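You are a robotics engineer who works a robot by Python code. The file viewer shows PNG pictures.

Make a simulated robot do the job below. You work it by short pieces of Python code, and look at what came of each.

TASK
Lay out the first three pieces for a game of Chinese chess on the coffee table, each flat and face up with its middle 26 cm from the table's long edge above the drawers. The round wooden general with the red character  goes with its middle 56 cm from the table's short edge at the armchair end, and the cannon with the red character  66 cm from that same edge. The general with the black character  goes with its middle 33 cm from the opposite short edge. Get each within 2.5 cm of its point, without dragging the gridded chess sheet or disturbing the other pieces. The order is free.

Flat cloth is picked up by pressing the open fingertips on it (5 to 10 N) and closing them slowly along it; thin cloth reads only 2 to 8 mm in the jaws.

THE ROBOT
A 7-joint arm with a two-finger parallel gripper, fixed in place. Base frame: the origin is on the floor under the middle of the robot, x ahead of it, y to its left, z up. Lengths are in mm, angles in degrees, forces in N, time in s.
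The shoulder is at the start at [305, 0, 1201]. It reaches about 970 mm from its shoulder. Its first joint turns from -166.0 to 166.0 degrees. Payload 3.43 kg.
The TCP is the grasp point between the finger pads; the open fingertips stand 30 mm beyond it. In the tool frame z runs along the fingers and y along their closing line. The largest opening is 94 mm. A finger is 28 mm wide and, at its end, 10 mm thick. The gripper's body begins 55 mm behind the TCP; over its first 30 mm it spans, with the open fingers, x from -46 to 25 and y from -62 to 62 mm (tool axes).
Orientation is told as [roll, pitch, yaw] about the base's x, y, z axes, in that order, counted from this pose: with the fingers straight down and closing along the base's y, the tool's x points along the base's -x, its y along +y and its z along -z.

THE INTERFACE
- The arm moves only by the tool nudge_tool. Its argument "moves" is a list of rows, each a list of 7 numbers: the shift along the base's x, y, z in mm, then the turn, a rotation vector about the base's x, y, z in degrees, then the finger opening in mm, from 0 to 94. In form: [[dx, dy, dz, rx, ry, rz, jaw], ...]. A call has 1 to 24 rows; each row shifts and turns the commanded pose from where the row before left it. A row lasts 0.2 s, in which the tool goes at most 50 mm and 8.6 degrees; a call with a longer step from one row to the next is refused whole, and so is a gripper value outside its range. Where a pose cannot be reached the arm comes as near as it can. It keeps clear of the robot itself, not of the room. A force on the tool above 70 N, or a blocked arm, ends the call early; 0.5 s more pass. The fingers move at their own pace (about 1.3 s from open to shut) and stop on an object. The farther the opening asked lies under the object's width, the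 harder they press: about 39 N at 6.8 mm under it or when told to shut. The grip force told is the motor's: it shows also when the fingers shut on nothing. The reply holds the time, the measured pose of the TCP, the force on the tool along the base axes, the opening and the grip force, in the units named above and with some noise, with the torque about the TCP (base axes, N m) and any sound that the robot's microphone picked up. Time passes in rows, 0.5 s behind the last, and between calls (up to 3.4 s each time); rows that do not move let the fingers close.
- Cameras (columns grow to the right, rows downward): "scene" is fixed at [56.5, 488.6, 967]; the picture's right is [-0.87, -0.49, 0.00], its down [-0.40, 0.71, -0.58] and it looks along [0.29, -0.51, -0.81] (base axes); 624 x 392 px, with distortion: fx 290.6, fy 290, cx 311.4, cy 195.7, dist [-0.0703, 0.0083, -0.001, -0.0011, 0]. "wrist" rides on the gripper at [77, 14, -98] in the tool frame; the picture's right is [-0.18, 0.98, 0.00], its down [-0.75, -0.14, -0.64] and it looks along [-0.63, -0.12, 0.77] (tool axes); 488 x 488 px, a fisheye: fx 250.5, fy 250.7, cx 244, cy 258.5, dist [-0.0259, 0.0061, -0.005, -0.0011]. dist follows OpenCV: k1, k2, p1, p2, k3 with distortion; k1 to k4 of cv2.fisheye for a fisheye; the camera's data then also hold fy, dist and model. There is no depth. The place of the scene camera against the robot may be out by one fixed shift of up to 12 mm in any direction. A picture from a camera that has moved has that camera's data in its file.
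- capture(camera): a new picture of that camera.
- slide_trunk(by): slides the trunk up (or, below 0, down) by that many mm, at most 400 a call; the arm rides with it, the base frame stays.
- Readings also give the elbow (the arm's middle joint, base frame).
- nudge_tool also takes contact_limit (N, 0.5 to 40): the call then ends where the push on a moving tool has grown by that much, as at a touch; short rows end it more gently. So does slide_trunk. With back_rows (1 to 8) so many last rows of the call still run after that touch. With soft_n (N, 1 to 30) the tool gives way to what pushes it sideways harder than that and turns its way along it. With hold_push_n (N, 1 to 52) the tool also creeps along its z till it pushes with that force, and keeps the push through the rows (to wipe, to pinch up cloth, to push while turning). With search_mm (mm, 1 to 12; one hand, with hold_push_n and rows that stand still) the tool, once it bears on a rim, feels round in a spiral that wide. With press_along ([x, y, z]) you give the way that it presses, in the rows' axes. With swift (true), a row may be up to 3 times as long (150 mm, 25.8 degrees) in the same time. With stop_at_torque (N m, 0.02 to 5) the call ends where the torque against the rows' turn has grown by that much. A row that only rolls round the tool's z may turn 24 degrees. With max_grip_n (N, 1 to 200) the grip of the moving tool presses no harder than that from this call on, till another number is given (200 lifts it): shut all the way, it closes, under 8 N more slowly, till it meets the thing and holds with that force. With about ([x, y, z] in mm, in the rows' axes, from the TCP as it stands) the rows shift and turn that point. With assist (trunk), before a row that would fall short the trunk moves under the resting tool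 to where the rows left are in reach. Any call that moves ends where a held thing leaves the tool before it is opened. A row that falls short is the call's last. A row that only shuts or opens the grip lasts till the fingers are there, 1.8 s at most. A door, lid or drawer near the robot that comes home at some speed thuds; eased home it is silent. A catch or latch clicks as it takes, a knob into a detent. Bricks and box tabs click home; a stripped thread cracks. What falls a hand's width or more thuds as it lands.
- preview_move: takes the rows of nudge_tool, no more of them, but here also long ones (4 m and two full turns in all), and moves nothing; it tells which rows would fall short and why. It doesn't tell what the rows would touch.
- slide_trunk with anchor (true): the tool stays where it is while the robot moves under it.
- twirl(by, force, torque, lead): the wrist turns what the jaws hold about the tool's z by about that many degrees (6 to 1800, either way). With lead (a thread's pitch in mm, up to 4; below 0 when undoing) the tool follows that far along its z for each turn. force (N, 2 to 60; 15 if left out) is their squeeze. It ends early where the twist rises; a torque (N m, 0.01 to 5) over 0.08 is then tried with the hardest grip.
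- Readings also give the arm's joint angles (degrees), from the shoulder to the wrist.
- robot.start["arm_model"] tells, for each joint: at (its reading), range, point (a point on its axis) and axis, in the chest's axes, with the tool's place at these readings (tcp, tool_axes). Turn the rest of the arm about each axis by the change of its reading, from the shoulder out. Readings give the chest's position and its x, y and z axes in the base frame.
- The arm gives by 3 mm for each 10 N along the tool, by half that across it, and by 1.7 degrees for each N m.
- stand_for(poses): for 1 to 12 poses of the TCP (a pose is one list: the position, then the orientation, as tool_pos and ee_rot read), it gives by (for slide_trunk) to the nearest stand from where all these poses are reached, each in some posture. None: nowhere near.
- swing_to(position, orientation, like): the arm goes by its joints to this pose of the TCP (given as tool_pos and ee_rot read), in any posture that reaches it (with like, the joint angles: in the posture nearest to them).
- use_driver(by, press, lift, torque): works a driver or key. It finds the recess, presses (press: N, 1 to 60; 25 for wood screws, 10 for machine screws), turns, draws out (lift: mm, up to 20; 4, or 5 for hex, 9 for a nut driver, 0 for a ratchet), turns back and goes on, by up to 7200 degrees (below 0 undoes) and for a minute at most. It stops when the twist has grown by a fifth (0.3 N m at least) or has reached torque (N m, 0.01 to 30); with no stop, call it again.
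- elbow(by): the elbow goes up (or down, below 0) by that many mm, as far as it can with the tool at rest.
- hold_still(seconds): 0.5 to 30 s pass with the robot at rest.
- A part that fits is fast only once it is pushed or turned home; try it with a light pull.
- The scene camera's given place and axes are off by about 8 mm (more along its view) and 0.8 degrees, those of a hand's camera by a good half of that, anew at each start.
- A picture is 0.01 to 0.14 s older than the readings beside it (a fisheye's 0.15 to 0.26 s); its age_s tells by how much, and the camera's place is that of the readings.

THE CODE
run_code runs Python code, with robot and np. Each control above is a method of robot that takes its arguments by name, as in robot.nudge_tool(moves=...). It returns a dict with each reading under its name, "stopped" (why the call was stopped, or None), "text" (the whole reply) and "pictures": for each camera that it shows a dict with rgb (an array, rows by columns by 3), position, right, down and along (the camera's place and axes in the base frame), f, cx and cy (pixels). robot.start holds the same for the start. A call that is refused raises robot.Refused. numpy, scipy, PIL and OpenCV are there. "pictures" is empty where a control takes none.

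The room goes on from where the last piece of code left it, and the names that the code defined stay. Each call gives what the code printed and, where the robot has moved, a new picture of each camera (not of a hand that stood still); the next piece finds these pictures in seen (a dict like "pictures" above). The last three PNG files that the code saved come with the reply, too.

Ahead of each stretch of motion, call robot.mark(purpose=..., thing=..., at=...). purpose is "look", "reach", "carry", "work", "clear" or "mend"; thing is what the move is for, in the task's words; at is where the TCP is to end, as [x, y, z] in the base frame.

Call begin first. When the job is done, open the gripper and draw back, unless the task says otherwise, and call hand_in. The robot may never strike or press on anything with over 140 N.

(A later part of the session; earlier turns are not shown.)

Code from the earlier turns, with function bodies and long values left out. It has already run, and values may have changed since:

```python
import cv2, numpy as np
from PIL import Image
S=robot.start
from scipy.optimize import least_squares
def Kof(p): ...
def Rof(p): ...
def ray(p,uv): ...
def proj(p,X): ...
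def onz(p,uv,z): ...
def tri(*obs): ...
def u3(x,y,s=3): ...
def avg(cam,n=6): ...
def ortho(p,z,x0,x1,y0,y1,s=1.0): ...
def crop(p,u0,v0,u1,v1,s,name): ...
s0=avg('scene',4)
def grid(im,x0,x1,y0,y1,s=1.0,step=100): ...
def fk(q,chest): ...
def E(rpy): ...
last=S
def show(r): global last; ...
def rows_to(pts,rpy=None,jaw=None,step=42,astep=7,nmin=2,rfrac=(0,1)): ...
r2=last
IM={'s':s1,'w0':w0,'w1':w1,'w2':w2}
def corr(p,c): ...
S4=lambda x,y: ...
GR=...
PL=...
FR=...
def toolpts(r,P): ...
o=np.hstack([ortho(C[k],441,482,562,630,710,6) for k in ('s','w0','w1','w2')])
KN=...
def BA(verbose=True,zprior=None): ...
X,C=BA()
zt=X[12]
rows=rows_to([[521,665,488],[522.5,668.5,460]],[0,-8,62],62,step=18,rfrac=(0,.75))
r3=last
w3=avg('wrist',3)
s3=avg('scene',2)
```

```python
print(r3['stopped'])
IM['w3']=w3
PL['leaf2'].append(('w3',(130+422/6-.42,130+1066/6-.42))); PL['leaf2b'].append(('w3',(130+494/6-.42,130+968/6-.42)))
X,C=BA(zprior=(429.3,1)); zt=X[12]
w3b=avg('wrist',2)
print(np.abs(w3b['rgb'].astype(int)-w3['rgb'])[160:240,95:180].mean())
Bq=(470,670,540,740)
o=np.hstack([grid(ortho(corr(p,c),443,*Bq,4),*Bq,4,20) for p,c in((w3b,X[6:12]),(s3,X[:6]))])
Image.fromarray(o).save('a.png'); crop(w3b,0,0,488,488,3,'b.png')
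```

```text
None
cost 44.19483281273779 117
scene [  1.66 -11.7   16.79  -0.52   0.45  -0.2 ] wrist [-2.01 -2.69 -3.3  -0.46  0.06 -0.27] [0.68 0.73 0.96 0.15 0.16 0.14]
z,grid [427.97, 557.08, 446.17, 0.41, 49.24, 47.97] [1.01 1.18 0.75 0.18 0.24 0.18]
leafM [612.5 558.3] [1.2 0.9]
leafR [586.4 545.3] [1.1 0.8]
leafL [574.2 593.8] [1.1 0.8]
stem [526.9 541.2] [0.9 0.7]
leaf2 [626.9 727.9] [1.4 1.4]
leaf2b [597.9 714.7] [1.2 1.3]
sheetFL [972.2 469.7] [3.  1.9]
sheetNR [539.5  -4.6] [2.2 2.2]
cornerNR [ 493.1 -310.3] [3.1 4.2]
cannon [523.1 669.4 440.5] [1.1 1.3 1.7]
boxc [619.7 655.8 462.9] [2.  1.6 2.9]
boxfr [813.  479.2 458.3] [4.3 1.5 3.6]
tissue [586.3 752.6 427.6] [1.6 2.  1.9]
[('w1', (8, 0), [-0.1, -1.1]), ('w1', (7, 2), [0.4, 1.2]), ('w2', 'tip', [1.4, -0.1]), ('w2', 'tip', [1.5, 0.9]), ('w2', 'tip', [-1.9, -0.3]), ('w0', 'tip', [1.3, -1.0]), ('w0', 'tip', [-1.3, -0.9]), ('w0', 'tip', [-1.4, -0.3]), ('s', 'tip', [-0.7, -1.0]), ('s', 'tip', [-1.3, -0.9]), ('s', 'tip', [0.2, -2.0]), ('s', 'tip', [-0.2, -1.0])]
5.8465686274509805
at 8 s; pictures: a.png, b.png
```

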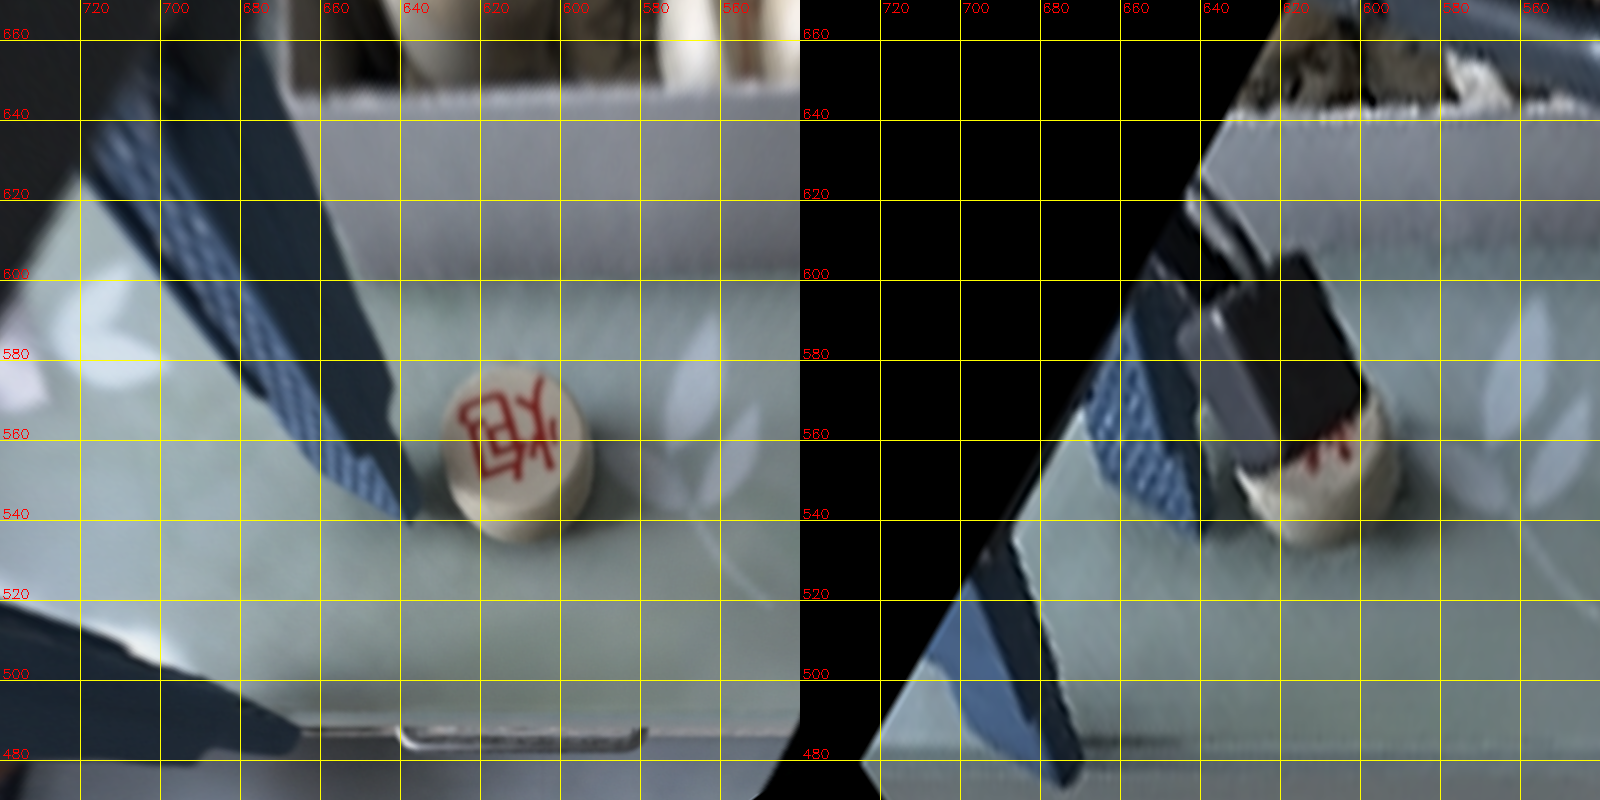

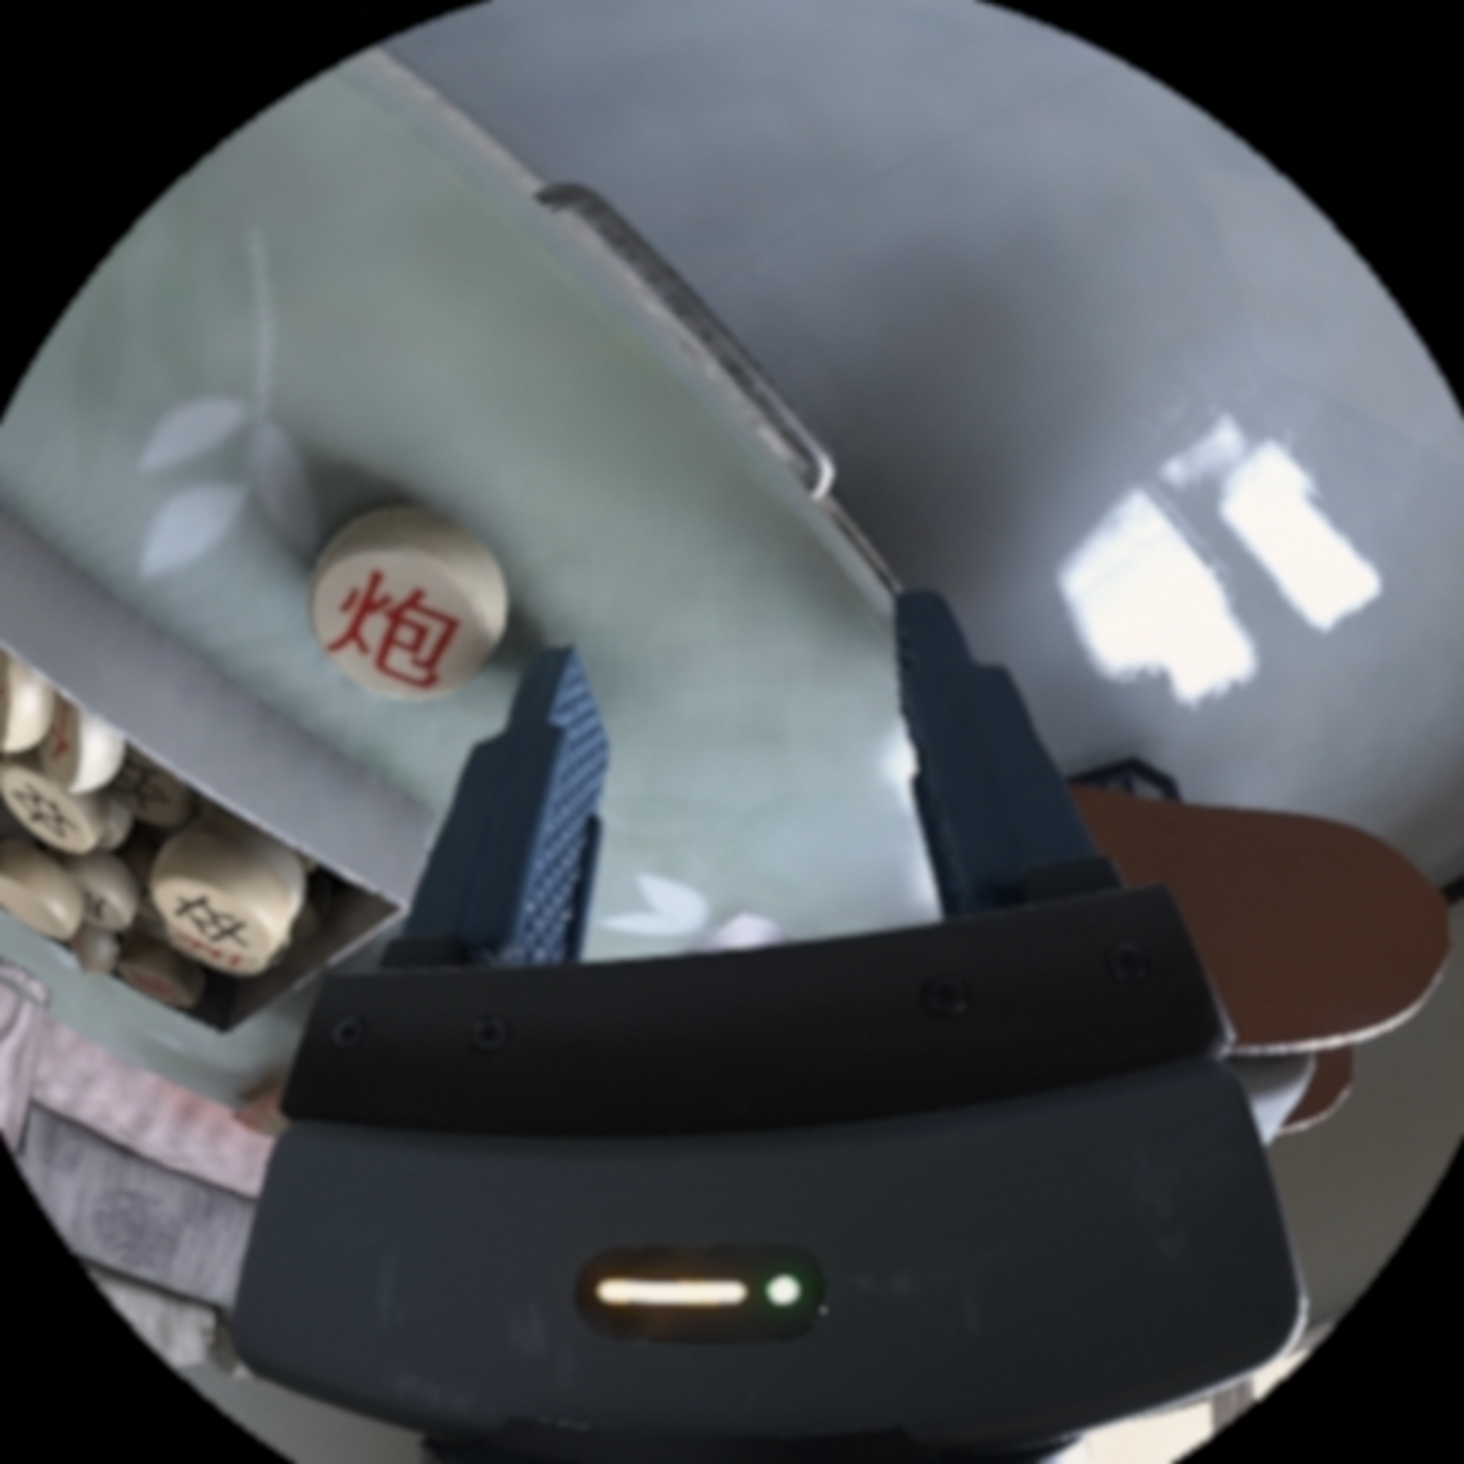

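```python
rows=rows_to([[521,668,505],[556,610,497]],[0,-8,40],60,step=18,astep=6,rfrac=(.3,1))
print(np.round(rows,1),robot.preview_move(moves=rows)['text'])
robot.mark(purpose='mend',thing='cannon with the red character',at=[556,610,497])
show(robot.nudge_tool(moves=rows)); r4=last
w4=avg('wrist',3)
o=np.hstack([grid(ortho(corr(p,X[6:12]),445,*Bq,4),*Bq,4,20) for p in(w4,w3b)])
Image.fromarray(o).save('a.png'); crop(w4,0,0,488,488,3,'b.png')
```

```text
[[ -0.1  -0.1   5.7   0.    0.   -0.   60. ]
 [ -0.1  -0.3  12.1   0.    0.   -0.   60. ]
 [  1.7  -3.3  15.6   0.    0.   -1.2  60. ]
 [  7.1 -12.1   6.8   0.    0.   -5.1  60. ]
 [  8.3 -13.9  -0.1   0.    0.   -5.1  60. ]
 [  8.3 -13.8  -1.6   0.    0.   -5.1  60. ]
 [  6.2 -10.3  -1.4   0.    0.   -3.8  60. ]
 [  2.9  -4.8  -0.7   0.    0.   -1.8  60. ]] every row is in reach
time_s: 10.7
tool_pos: [556.7, 610.7, 497.6]
ee_rot: [0.0, -7.9, 40.3]
contact_force: [0.0, 0.5, 0.0]
torque: [-0.02, -0.02, -0.05]
finger_gap: 58.9
grasp_force: 0.1
joint angles: [-65.5, 38.6, -5.9, 69.5, -0.3, -100.9, 30.0]
elbow: [419.8, 258.5, 629.8]
joints allow a turn about the tool's z of: [160.0, -230.0]
trunk travel left (down, up): [-36.0, 454.0]
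chest position: [306.9, 1.2, 919.6]
chest axes: [[1.0, -0.0001, -0.0013], [0.0, 1.0, -0.0012], [0.0013, 0.0012, 1.0]]
at 11 s; pictures: scene, wrist, a.png, b.png
```

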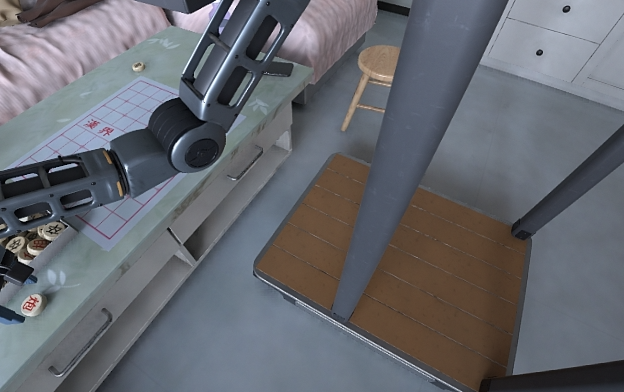

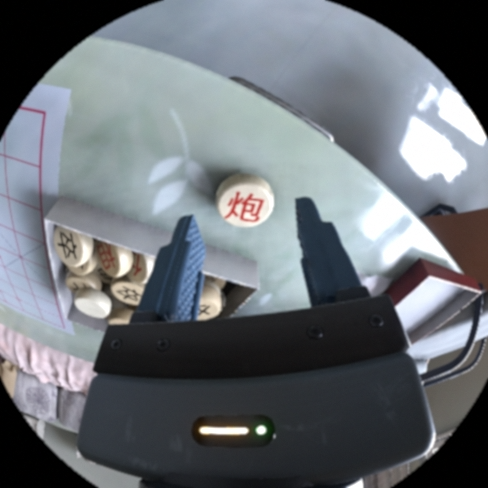

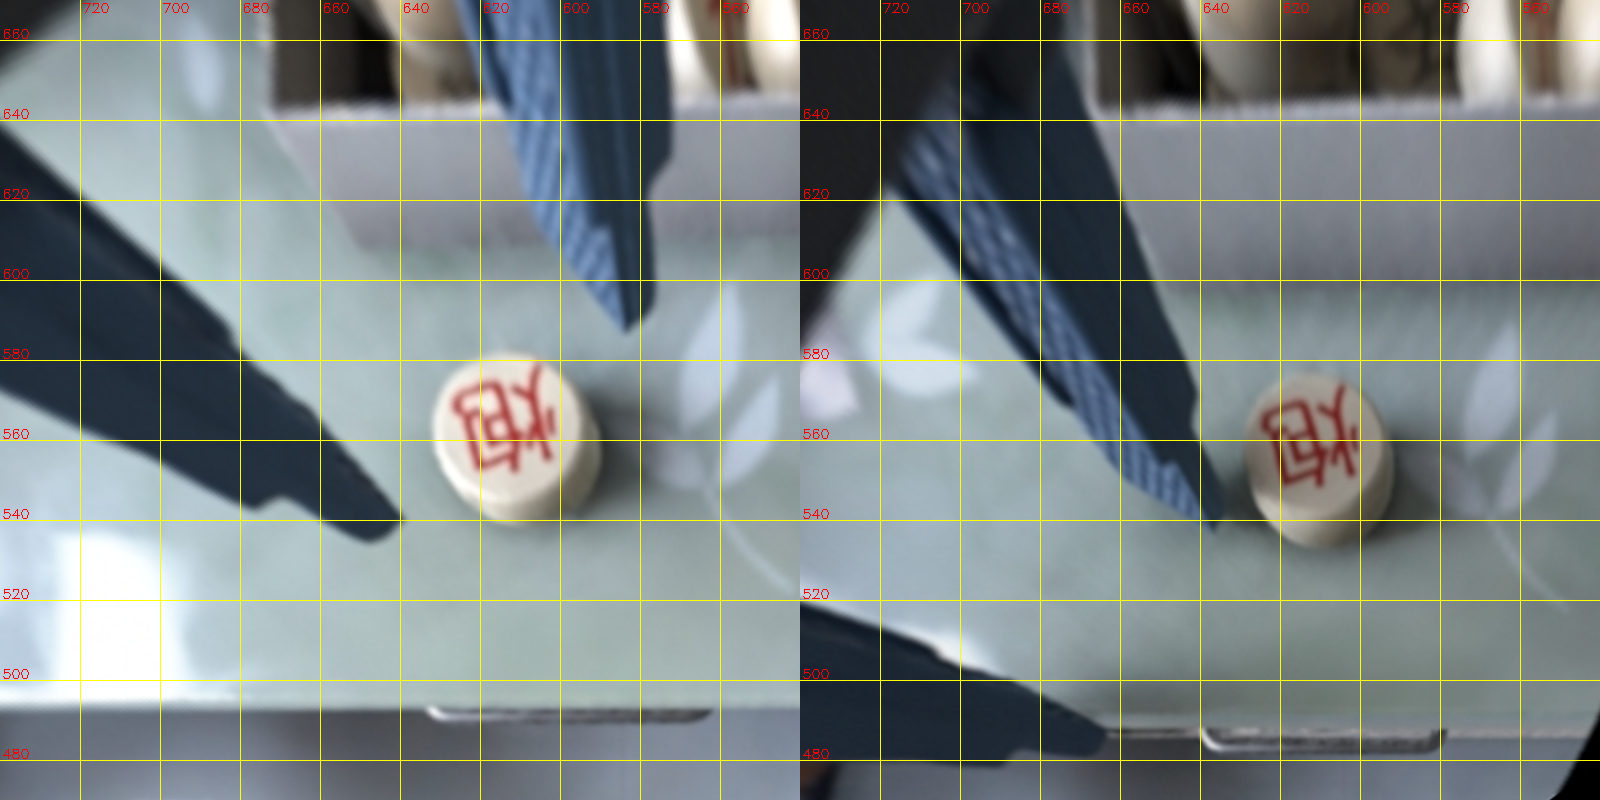

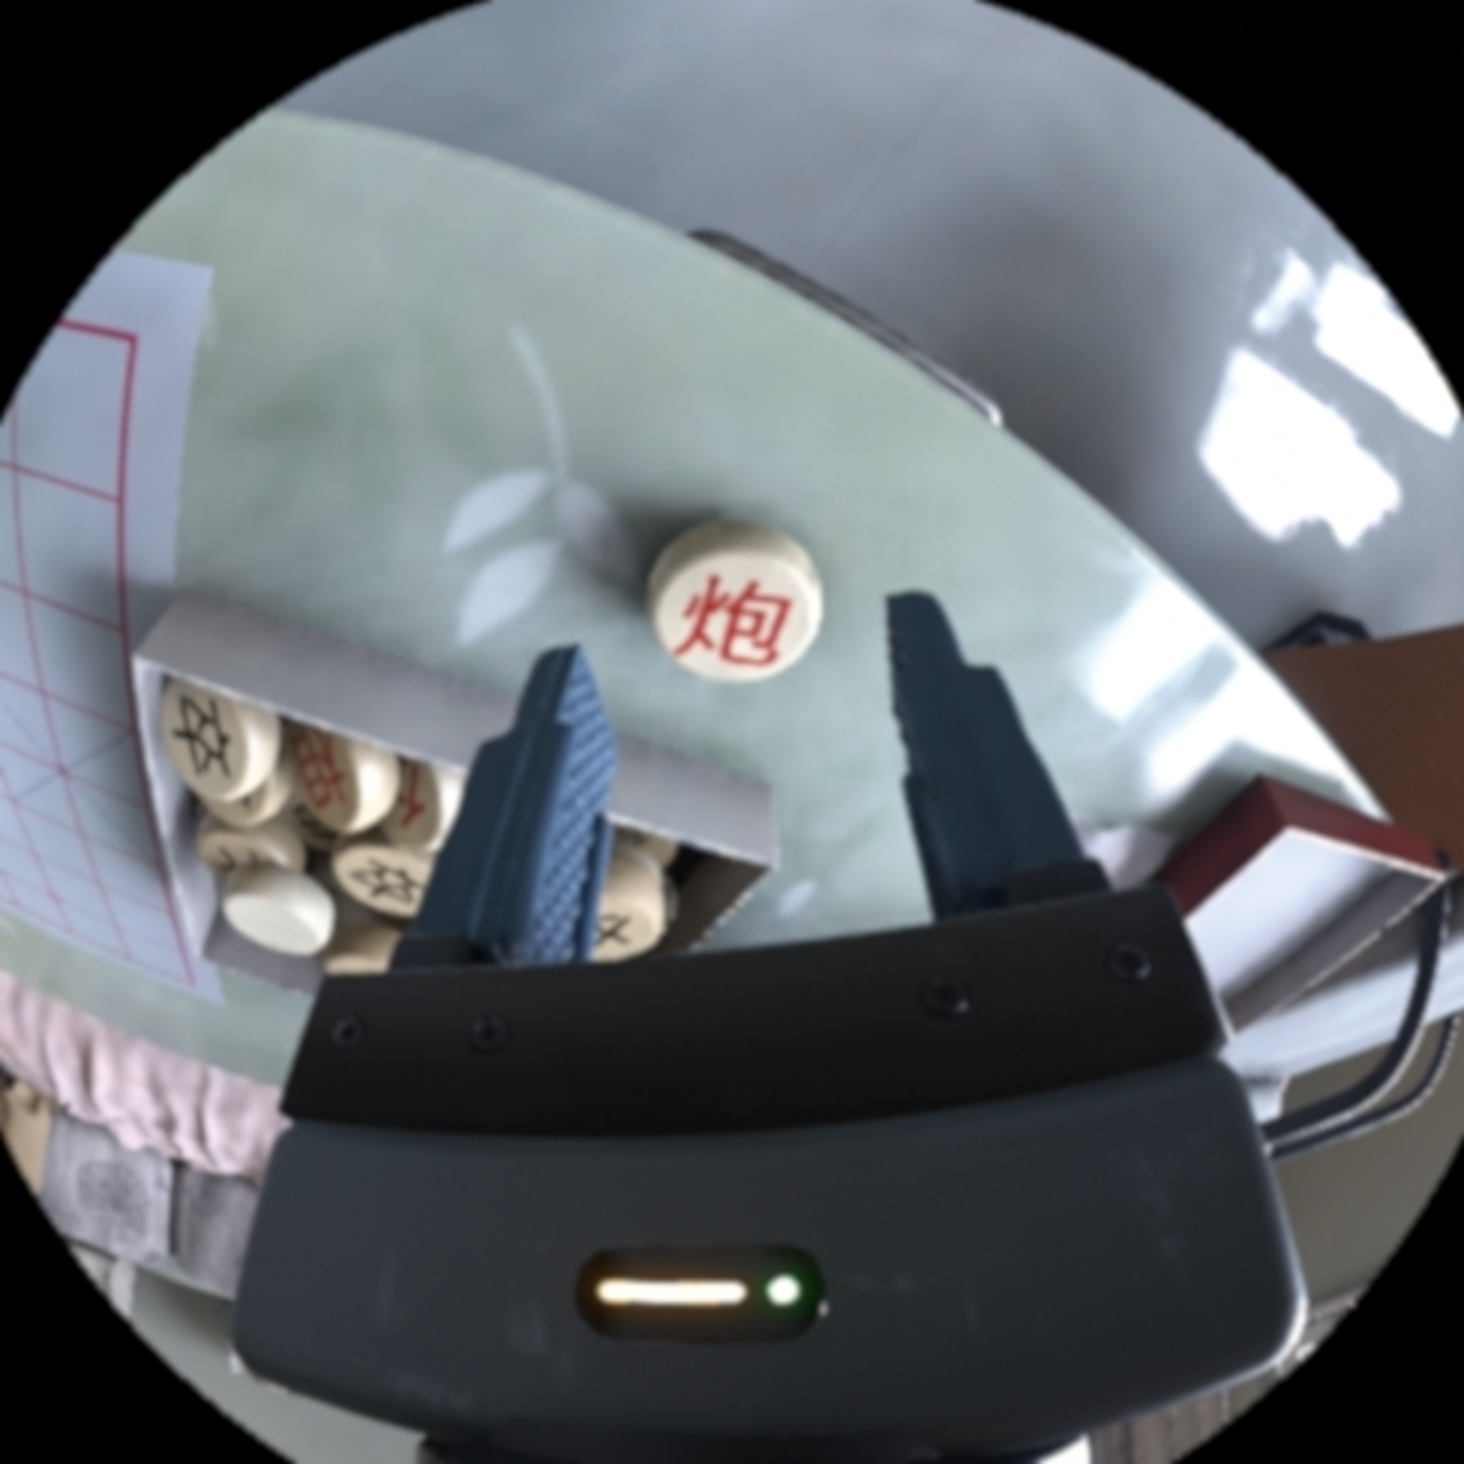

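```python
rows=rows_to([[561,611.6,480],[561,611.6,462.5]],[0,-8,40],59,step=9)
robot.mark(purpose='reach',thing='cannon with the red character',at=[561,611.6,462.5])
show(robot.nudge_tool(moves=rows)); r5=last
w5=avg('wrist',2); crop(w5,130,130,370,330,5,'a.png')
```

```text
time_s: 12.0
tool_pos: [561.1, 610.6, 462.3]
ee_rot: [-0.1, -8.1, 39.7]
contact_force: [-0.6, 0.4, 0.0]
torque: [0.01, 0.01, 0.01]
finger_gap: 58.9
grasp_force: 0.0
joint angles: [-65.3, 37.9, -6.0, 65.0, -0.6, -95.7, 30.4]
elbow: [420.3, 250.6, 625.8]
joints allow a turn about the tool's z of: [160.0, -230.0]
trunk travel left (down, up): [-36.0, 454.0]
chest position: [306.9, 1.2, 919.6]
chest axes: [[1.0, 0.0, -0.0013], [0.0, 1.0, -0.0012], [0.0013, 0.0012, 1.0]]
at 12 s; pictures: scene, wrist, a.png
```

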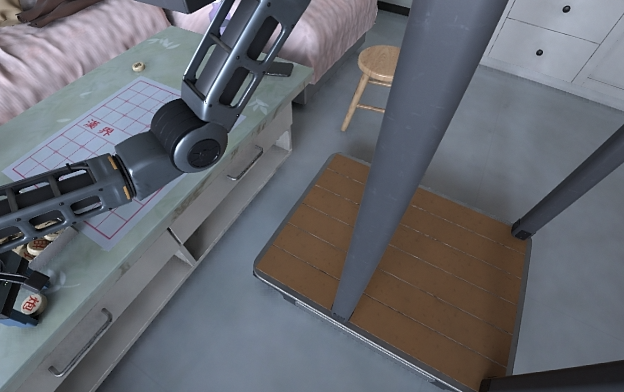

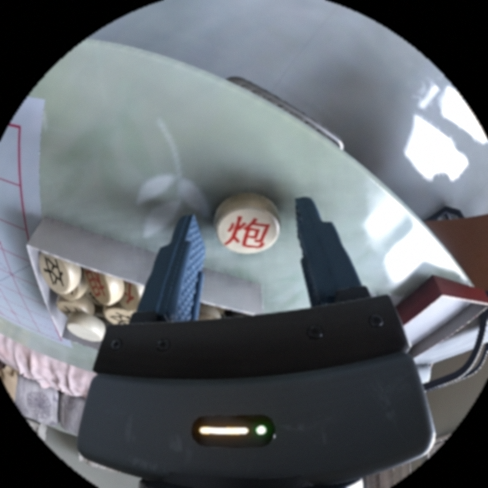

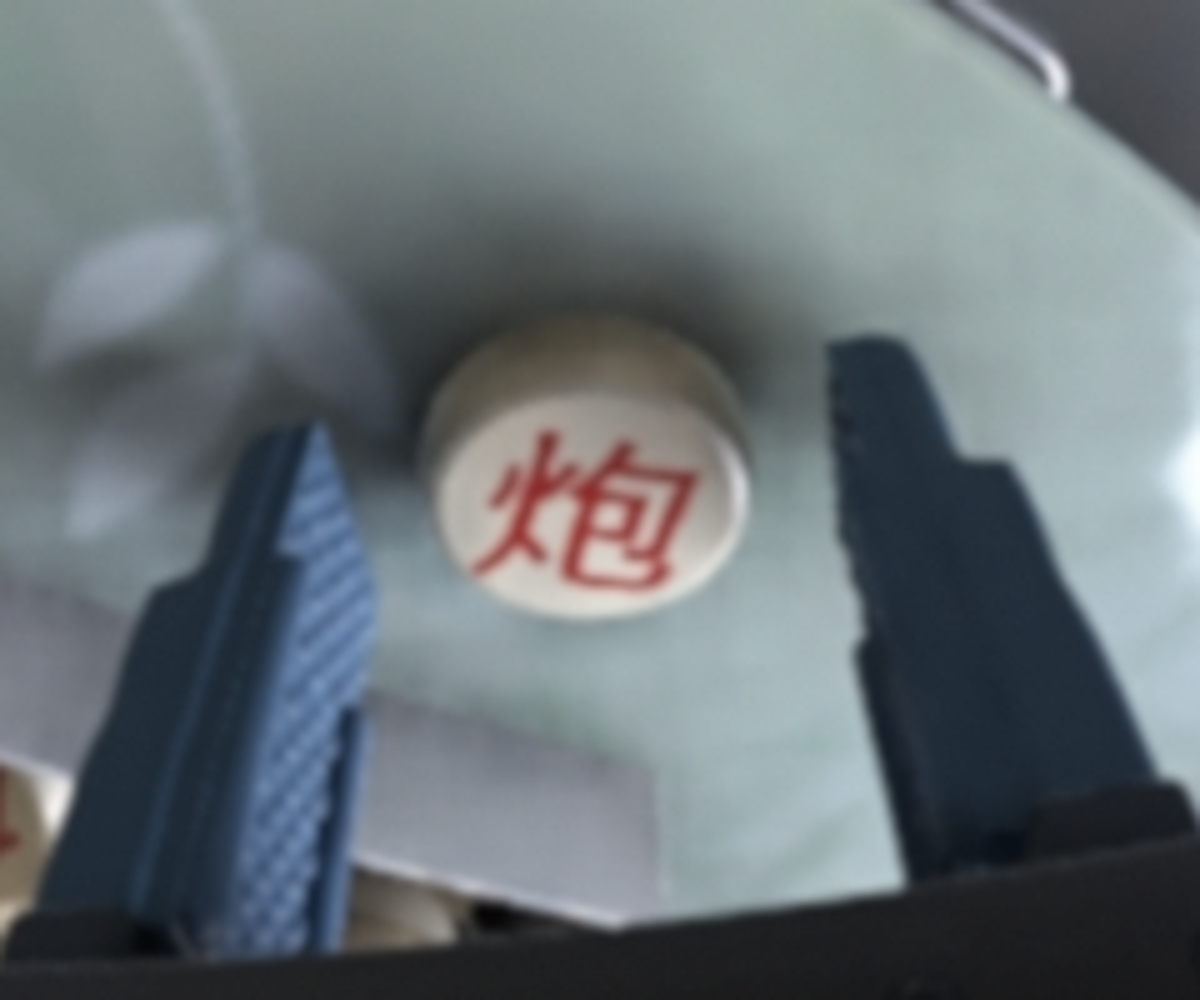

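```python
show(robot.nudge_tool(moves=[[0,0,0,0,0,0,0]],max_grip_n=15)); rg=last
wg=avg('wrist',2); crop(wg,130,130,370,330,4,'a.png')
if 33<last['finger_gap']<43:
    rows=rows_to([[561,608,570],[690,430,570],[751,349,540],[751,349,495]],[0,-8,40],0,step=40)
    print(len(rows),robot.preview_move(moves=rows)['text'])
    robot.mark(purpose='carry',thing='cannon with the red character',at=[751,349,495])
    show(robot.nudge_tool(moves=rows)); r6=last
    w6=avg('wrist',3); crop(w6,0,0,488,488,3,'b.png')
```

```text
time_s: 13.6
tool_pos: [560.7, 611.1, 462.4]
ee_rot: [-0.2, -8.3, 39.7]
contact_force: [-0.5, -0.8, 0.1]
mean force: [0.11, -0.15, -0.05]
torque: [-0.04, -0.01, -0.02]
finger_gap: 39.5
grasp_force: 12.5
joint angles: [-65.3, 38.1, -6.1, 64.8, -0.7, -95.5, 30.5]
elbow: [416.3, 253.2, 626.2]
joints allow a turn about the tool's z of: [160.0, -230.0]
trunk travel left (down, up): [-36.0, 454.0]
chest position: [306.9, 1.2, 919.6]
chest axes: [[1.0, 0.0, -0.0013], [0.0, 1.0, -0.0012], [0.0013, 0.0012, 1.0]]
13 every row is in reach
time_s: 17.2
tool_pos: [750.0, 348.2, 495.6]
ee_rot: [0.3, -8.0, 40.3]
contact_force: [0.9, 0.2, -0.4]
torque: [-0.03, 0.01, -0.06]
finger_gap: 39.5
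grasp_force: 12.4
joint angles: [-65.0, 28.7, 38.0, 93.2, -16.2, -107.7, -17.1]
elbow: [420.5, 189.8, 580.4]
joints allow a turn about the tool's z of: [170.0, -170.0]
trunk travel left (down, up): [-36.0, 454.0]
chest position: [307.0, 0.8, 919.4]
chest axes: [[1.0, -0.0002, -0.0014], [0.0001, 1.0, -0.0008], [0.0014, 0.0008, 1.0]]
at 17 s; pictures: scene, wrist, a.png, b.png
```

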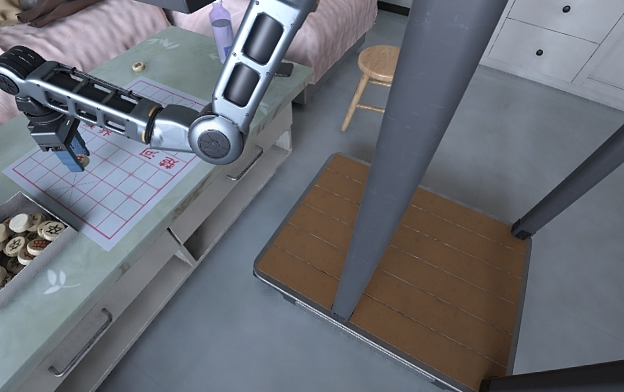

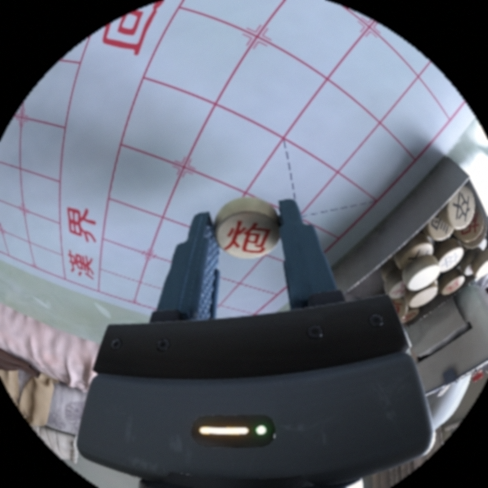

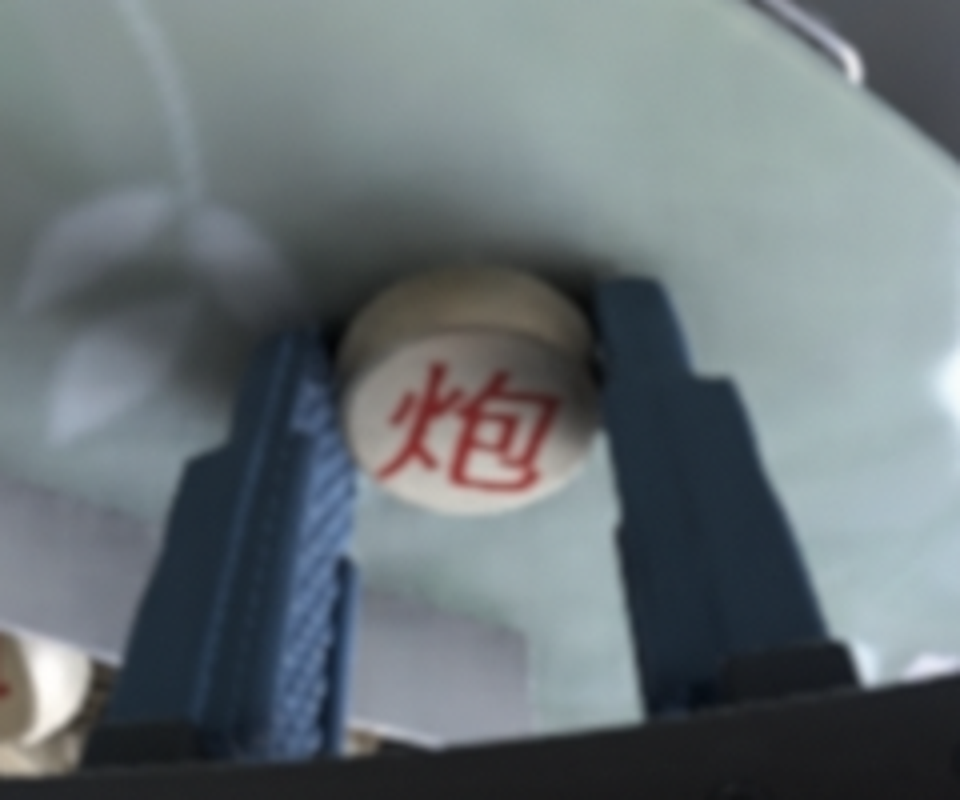

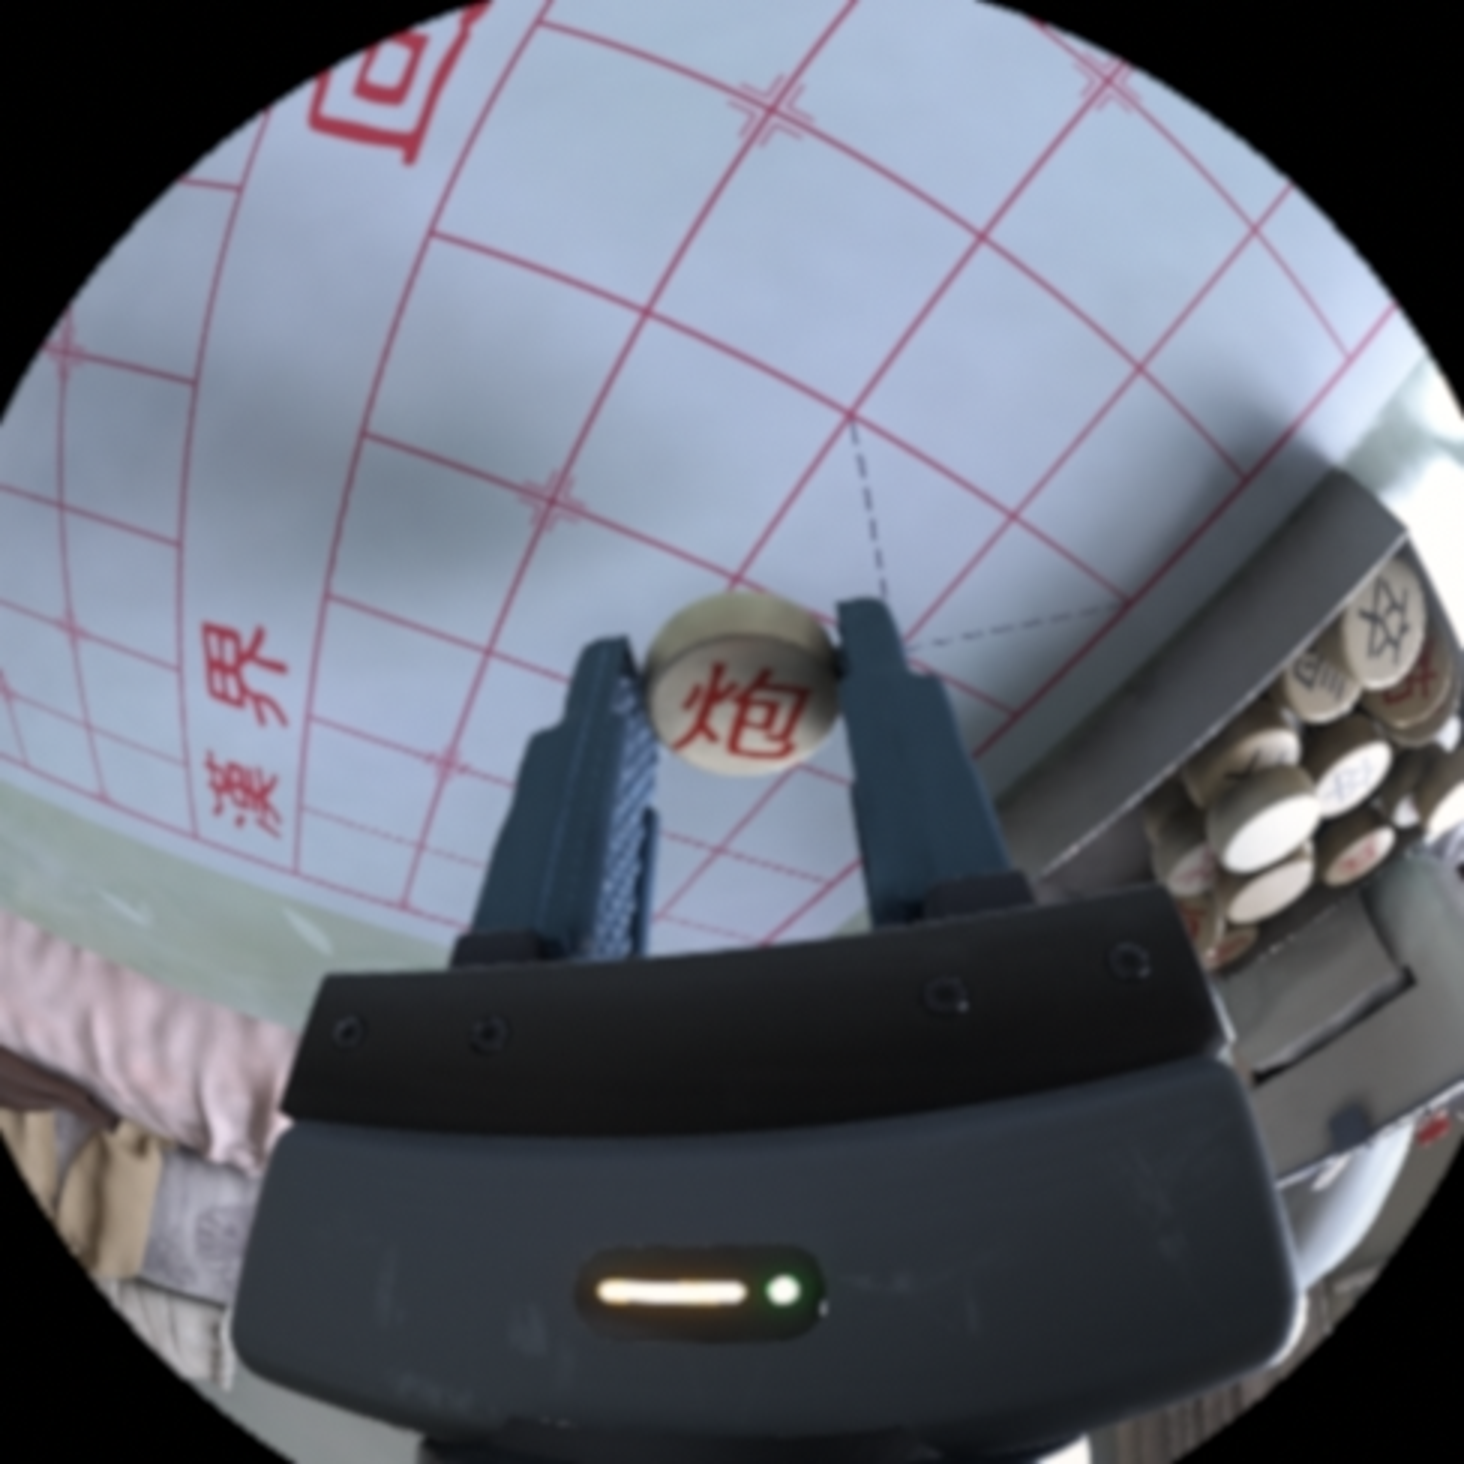

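```python
IM['w4']=w4; IM['w6']=w6; IM.pop('w3')
for k in PL: PL[k]=[o for o in PL[k] if o[0]!='w3']
GR+=[('w4',0,0,u3(134,338)),('w4',1,0,u3(120,499)),('w4',2,0,u3(124,631)),('w4',1,1,u3(14,466)),('w4',4,1,u3(61,770)),('w4',8,0,u3(193,985))]
GR+=[('w6',i,j,u3(a,b)) for i,j,a,b in [(2,3,771,110),(1,2,1108,81),(2,2,982,237),(3,2,851,416),(3,3,647,314),(4,3,552,502),(3,4,431,233),(4,4,364,434),(5,4,329,596),(2,1,1140,368),(3,1,1014,517),(3,0,1128,604),(2,0,1246,481),(1,0,1349,358),(1,1,1255,229),(4,5,195,383),(4,6,64,352),(6,6,73,632),(6,3,446,764),(8,3,404,907),(8,4,297,873),(8,5,196,836),(4,0,1016,717),(4,2,736,580)]]
PL['leafM'].append(('w4',u3(458,647)));PL['leafR'].append(('w4',u3(443,554)));PL['stem'].append(('w4',u3(515,327)))
PL['sheetNL']=[('s',S4(433,1005)),('w4',u3(213,268))]
FR['boxc'].append(('w4',u3(773,866)))
FR['boxnr']=[('w4',u3(137,655)),('w6',u3(1406,529)),('w1',u3(312,153))]
X,C=BA(zprior=(429,1)); zt=X[12]
print('left',onz(C['w1'],[u3(735,668),u3(785,637)],zt).round(0).tolist())
print('front',onz(C['w1'],[u3(545,0),u3(800,250),u3(960,465)],zt).round(0).tolist(),onz(C['w4'],[u3(290,108),u3(690,234),u3(1140,547)],zt).round(0).tolist())
print('right',onz(C['s'],[S4(1255,274),S4(955,181),S4(690,104)],zt).round(0).tolist())
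print('back',onz(C['s'],[S4(0,500),S4(690,104)],zt).round(0).tolist())
print('gens',onz(C['s'],[S4(893,351),S4(551,261)],zt+15).round(0).tolist(),'bottle',onz(C['s'],[S4(918,240)],zt).round(0))
Bq=(660,820,930,1090)
Image.fromarray(grid(ortho(C['w1'],zt,*Bq,4),*Bq,4,20)).save('a.png')
```

```text
cost 72.31547643645406 186
scene [  3.16 -11.98  16.8   -0.49   0.32  -0.24] wrist [-1.33 -3.53 -2.25 -0.55 -0.03 -0.25] [0.57 0.53 0.86 0.09 0.11 0.1 ]
z,grid [428.01, 556.89, 445.73, 0.6, 49.46, 48.0] [0.79 0.73 0.59 0.12 0.14 0.12]
leafM [613.5 558.3] [0.9 0.7]
leafR [587.1 545.7] [0.8 0.6]
leafL [574.7 594.1] [0.9 0.7]
stem [527.2 541.6] [0.7 0.6]
leaf2 [628.  728.5] [1.2 1.1]
leaf2b [598.9 715.1] [1.1 1.1]
sheetFL [973.6 470.3] [2.2 1.5]
sheetNR [540.3  -5.1] [1.6 1.8]
cornerNR [ 494.3 -311.2] [2.4 3.6]
sheetNL [534.8 466.6] [0.8 0.7]
cannon [524.2 670.2 439.6] [1.  1.2 1.6]
boxc [620.8 658.1 460.4] [1.7 1.3 1.7]
boxfr [808.2 479.3 462.4] [4.9 1.2 4.1]
tissue [587.2 752.9 427.5] [1.5 1.9 1.9]
boxnr [628.4 472.9 457.6] [0.9 0.7 0.9]
[('w1', (7, 2), [0.4, 1.7]), ('w6', (1, 0), [0.1, 1.0]), ('w2', 'tip', [1.6, -0.5]), ('w2', 'tip', [1.7, 0.6]), ('w2', 'tip', [-1.2, -0.8]), ('w0', 'tip', [-1.3, -0.7]), ('w0', 'tip', [-1.4, 0.0]), ('s', 'tip', [-1.0, -0.7]), ('s', 'tip', [-1.4, -0.6]), ('s', 'tip', [-0.0, -1.8]), ('s', 'tip', [-0.0, -1.3]), ('w1', 'leafM', [-0.5, 1.0]), ('w0', 'leafL', [1.2, 0.6])]
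left [[772.0, 1014.0, 428.0], [711.0, 1008.0, 428.0]]
front [[494.0, 505.0, 428.0], [496.0, 721.0, 428.0], [496.0, 928.0, 428.0]] [[495.0, 473.0, 428.0], [494.0, 564.0, 428.0], [496.0, 697.0, 428.0]]
right [[497.0, -315.0, 428.0], [813.0, -316.0, 428.0], [1157.0, -316.0, 428.0]]
back [[1175.0, 377.0, 428.0], [1157.0, -316.0, 428.0]]
gens [[671.0, -66.0, 443.0], [1014.0, -28.0, 443.0]] bottle [[ 777. -219.  428.]]
at 17 s; pictures: a.png
```

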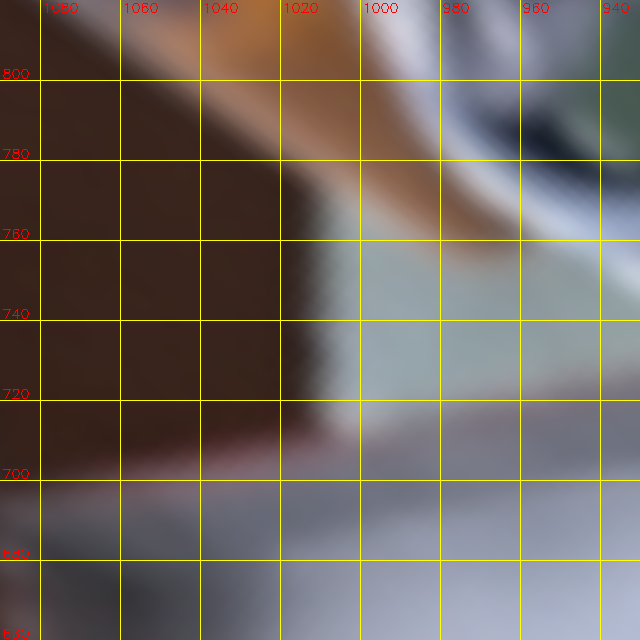

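```python
def setdown(x,y,z):
    p=np.array(last['tool_pos']); d=np.array([x,y,z+4])-p
    rows=[[d[0]*a,d[1]*a,d[2]*b,0,0,0,0] for a,b in((.6,.4),(.4,.4),(0,.2))]+[[0,0,-h,0,0,0,0] for h in (2,1.2,.8)]
    return robot.nudge_tool(moves=[[float(v) for v in r] for r in rows],contact_limit=3)
robot.mark(purpose='carry',thing='cannon with the red character',at=[752.5,348,462])
show(setdown(752.5,348,462))
w7=avg('wrist',2); crop(w7,130,130,370,330,4,'a.png')
```

```text
time_s: 19.3
tool_pos: [752.9, 349.9, 462.0]
ee_rot: [0.3, -8.0, 40.3]
contact_force: [-0.2, 0.0, -0.7]
torque: [-0.04, 0.01, -0.02]
finger_gap: 39.5
grasp_force: 12.9
joint angles: [-64.7, 27.2, 38.1, 89.6, -15.0, -103.1, -16.2]
elbow: [417.6, 182.5, 574.8]
joints allow a turn about the tool's z of: [190.0, -170.0]
trunk travel left (down, up): [-36.0, 454.0]
chest position: [307.0, 0.8, 919.4]
chest axes: [[1.0, 0.0, -0.0014], [0.0, 1.0, -0.0008], [0.0014, 0.0008, 1.0]]
at 19 s; pictures: scene, wrist, a.png
```

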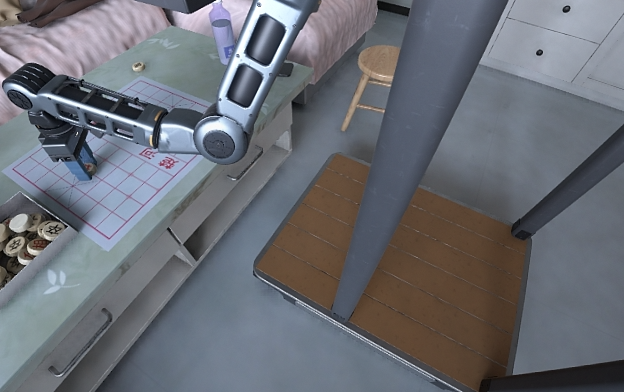

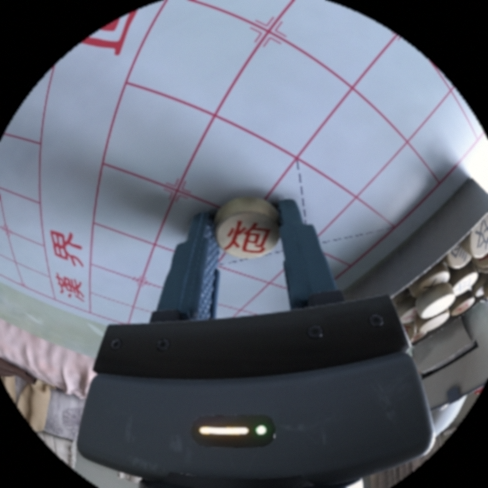

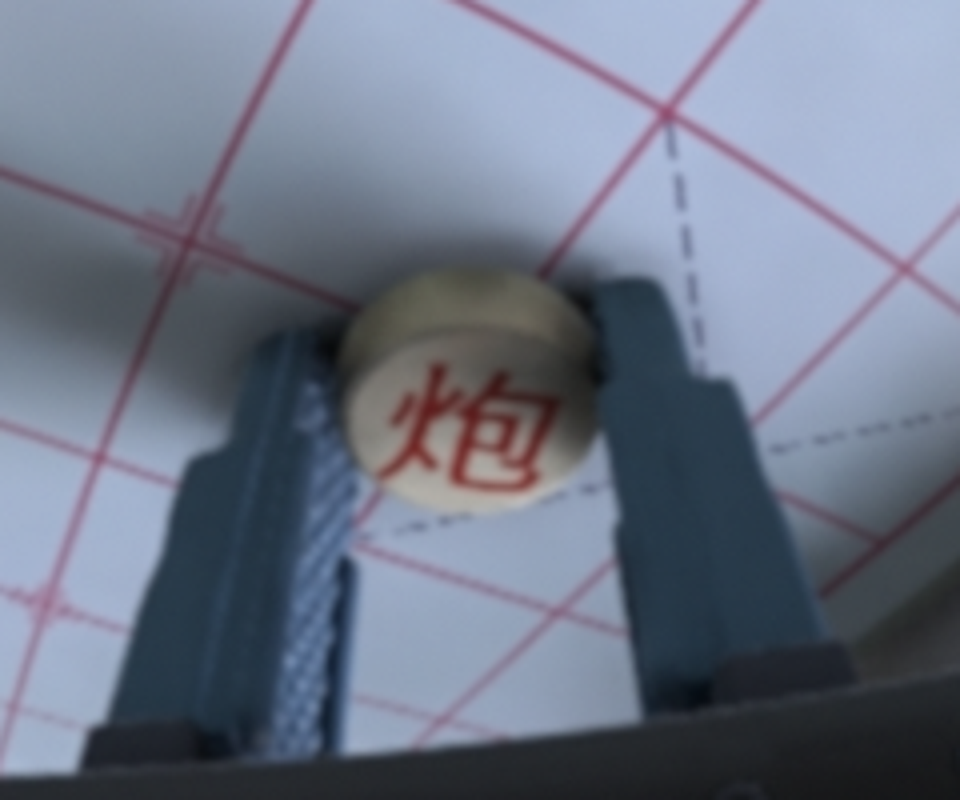

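```python
up=[[0,0,8,0,0,0,60],[0,0,18,0,0,0,60]]
rows=rows_to([[752,349,560],[985,-20,555],[1002,-28,520]],[0,-10,0],62,step=42,rfrac=(.12,.9))
pv=robot.preview_move(moves=rows+[[8,0,-58,0,0,0,62]])['text']; print(len(rows),pv); print(np.round(rows[:4],1))
if pv.startswith('every'):
    robot.mark(purpose='clear',thing='cannon with the red character',at=list(map(float,last['tool_pos'])))
    show(robot.nudge_tool(moves=[[0,0,0,0,0,0,62]]))
    robot.mark(purpose='reach',thing='general with the black character',at=[1002,-28,520])
    show(robot.nudge_tool(moves=rows)); r8=last
    w8=avg('wrist',3); s8=avg('scene',3); crop(w8,0,0,488,488,3,'b.png'); crop(s8,0,0,330,280,4,'a.png')
```

```text
15 every row is in reach
[[ -0.1  -0.1  14.    0.   -0.   -0.   62. ]
 [  0.5  -1.5  29.9   0.   -0.   -0.   62. ]
 [ 11.9 -19.6  30.8   0.   -0.1  -2.   62. ]
 [ 20.1 -32.2  12.    0.   -0.2  -3.9  62. ]]
time_s: 24.4
tool_pos: [752.4, 349.8, 461.8]
ee_rot: [0.0, -7.8, 40.4]
contact_force: [-0.2, 0.5, 3.5]
mean force: [-0.14, 0.44, 2.51]
torque: [-0.07, -0.03, 0.0]
finger_gap: 62.5
grasp_force: 0.0
joint angles: [-64.7, 27.2, 38.0, 89.6, -15.1, -103.2, -16.1]
elbow: [417.6, 182.5, 574.8]
joints allow a turn about the tool's z of: [190.0, -170.0]
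trunk travel left (down, up): [-36.0, 454.0]
chest position: [306.9, 0.8, 919.4]
chest axes: [[1.0, 0.0, -0.0013], [0.0, 1.0, -0.0008], [0.0013, 0.0008, 1.0]]
time_s: 28.4
tool_pos: [1001.8, -29.2, 519.9]
ee_rot: [0.2, -9.9, 0.1]
contact_force: [-0.3, -0.5, -0.4]
torque: [-0.04, 0.01, 0.0]
finger_gap: 62.5
grasp_force: 0.0
joint angles: [-18.1, 50.1, 43.4, 63.0, -29.0, -92.5, -20.1]
elbow: [622.2, 75.7, 682.7]
joints allow a turn about the tool's z of: [210.0, -170.0]
trunk travel left (down, up): [-36.0, 454.0]
chest position: [307.0, -0.1, 919.7]
chest axes: [[1.0, -0.0001, -0.0017], [0.0001, 1.0, -0.0003], [0.0017, 0.0003, 1.0]]
at 28 s; pictures: scene, wrist, b.png, a.png
```

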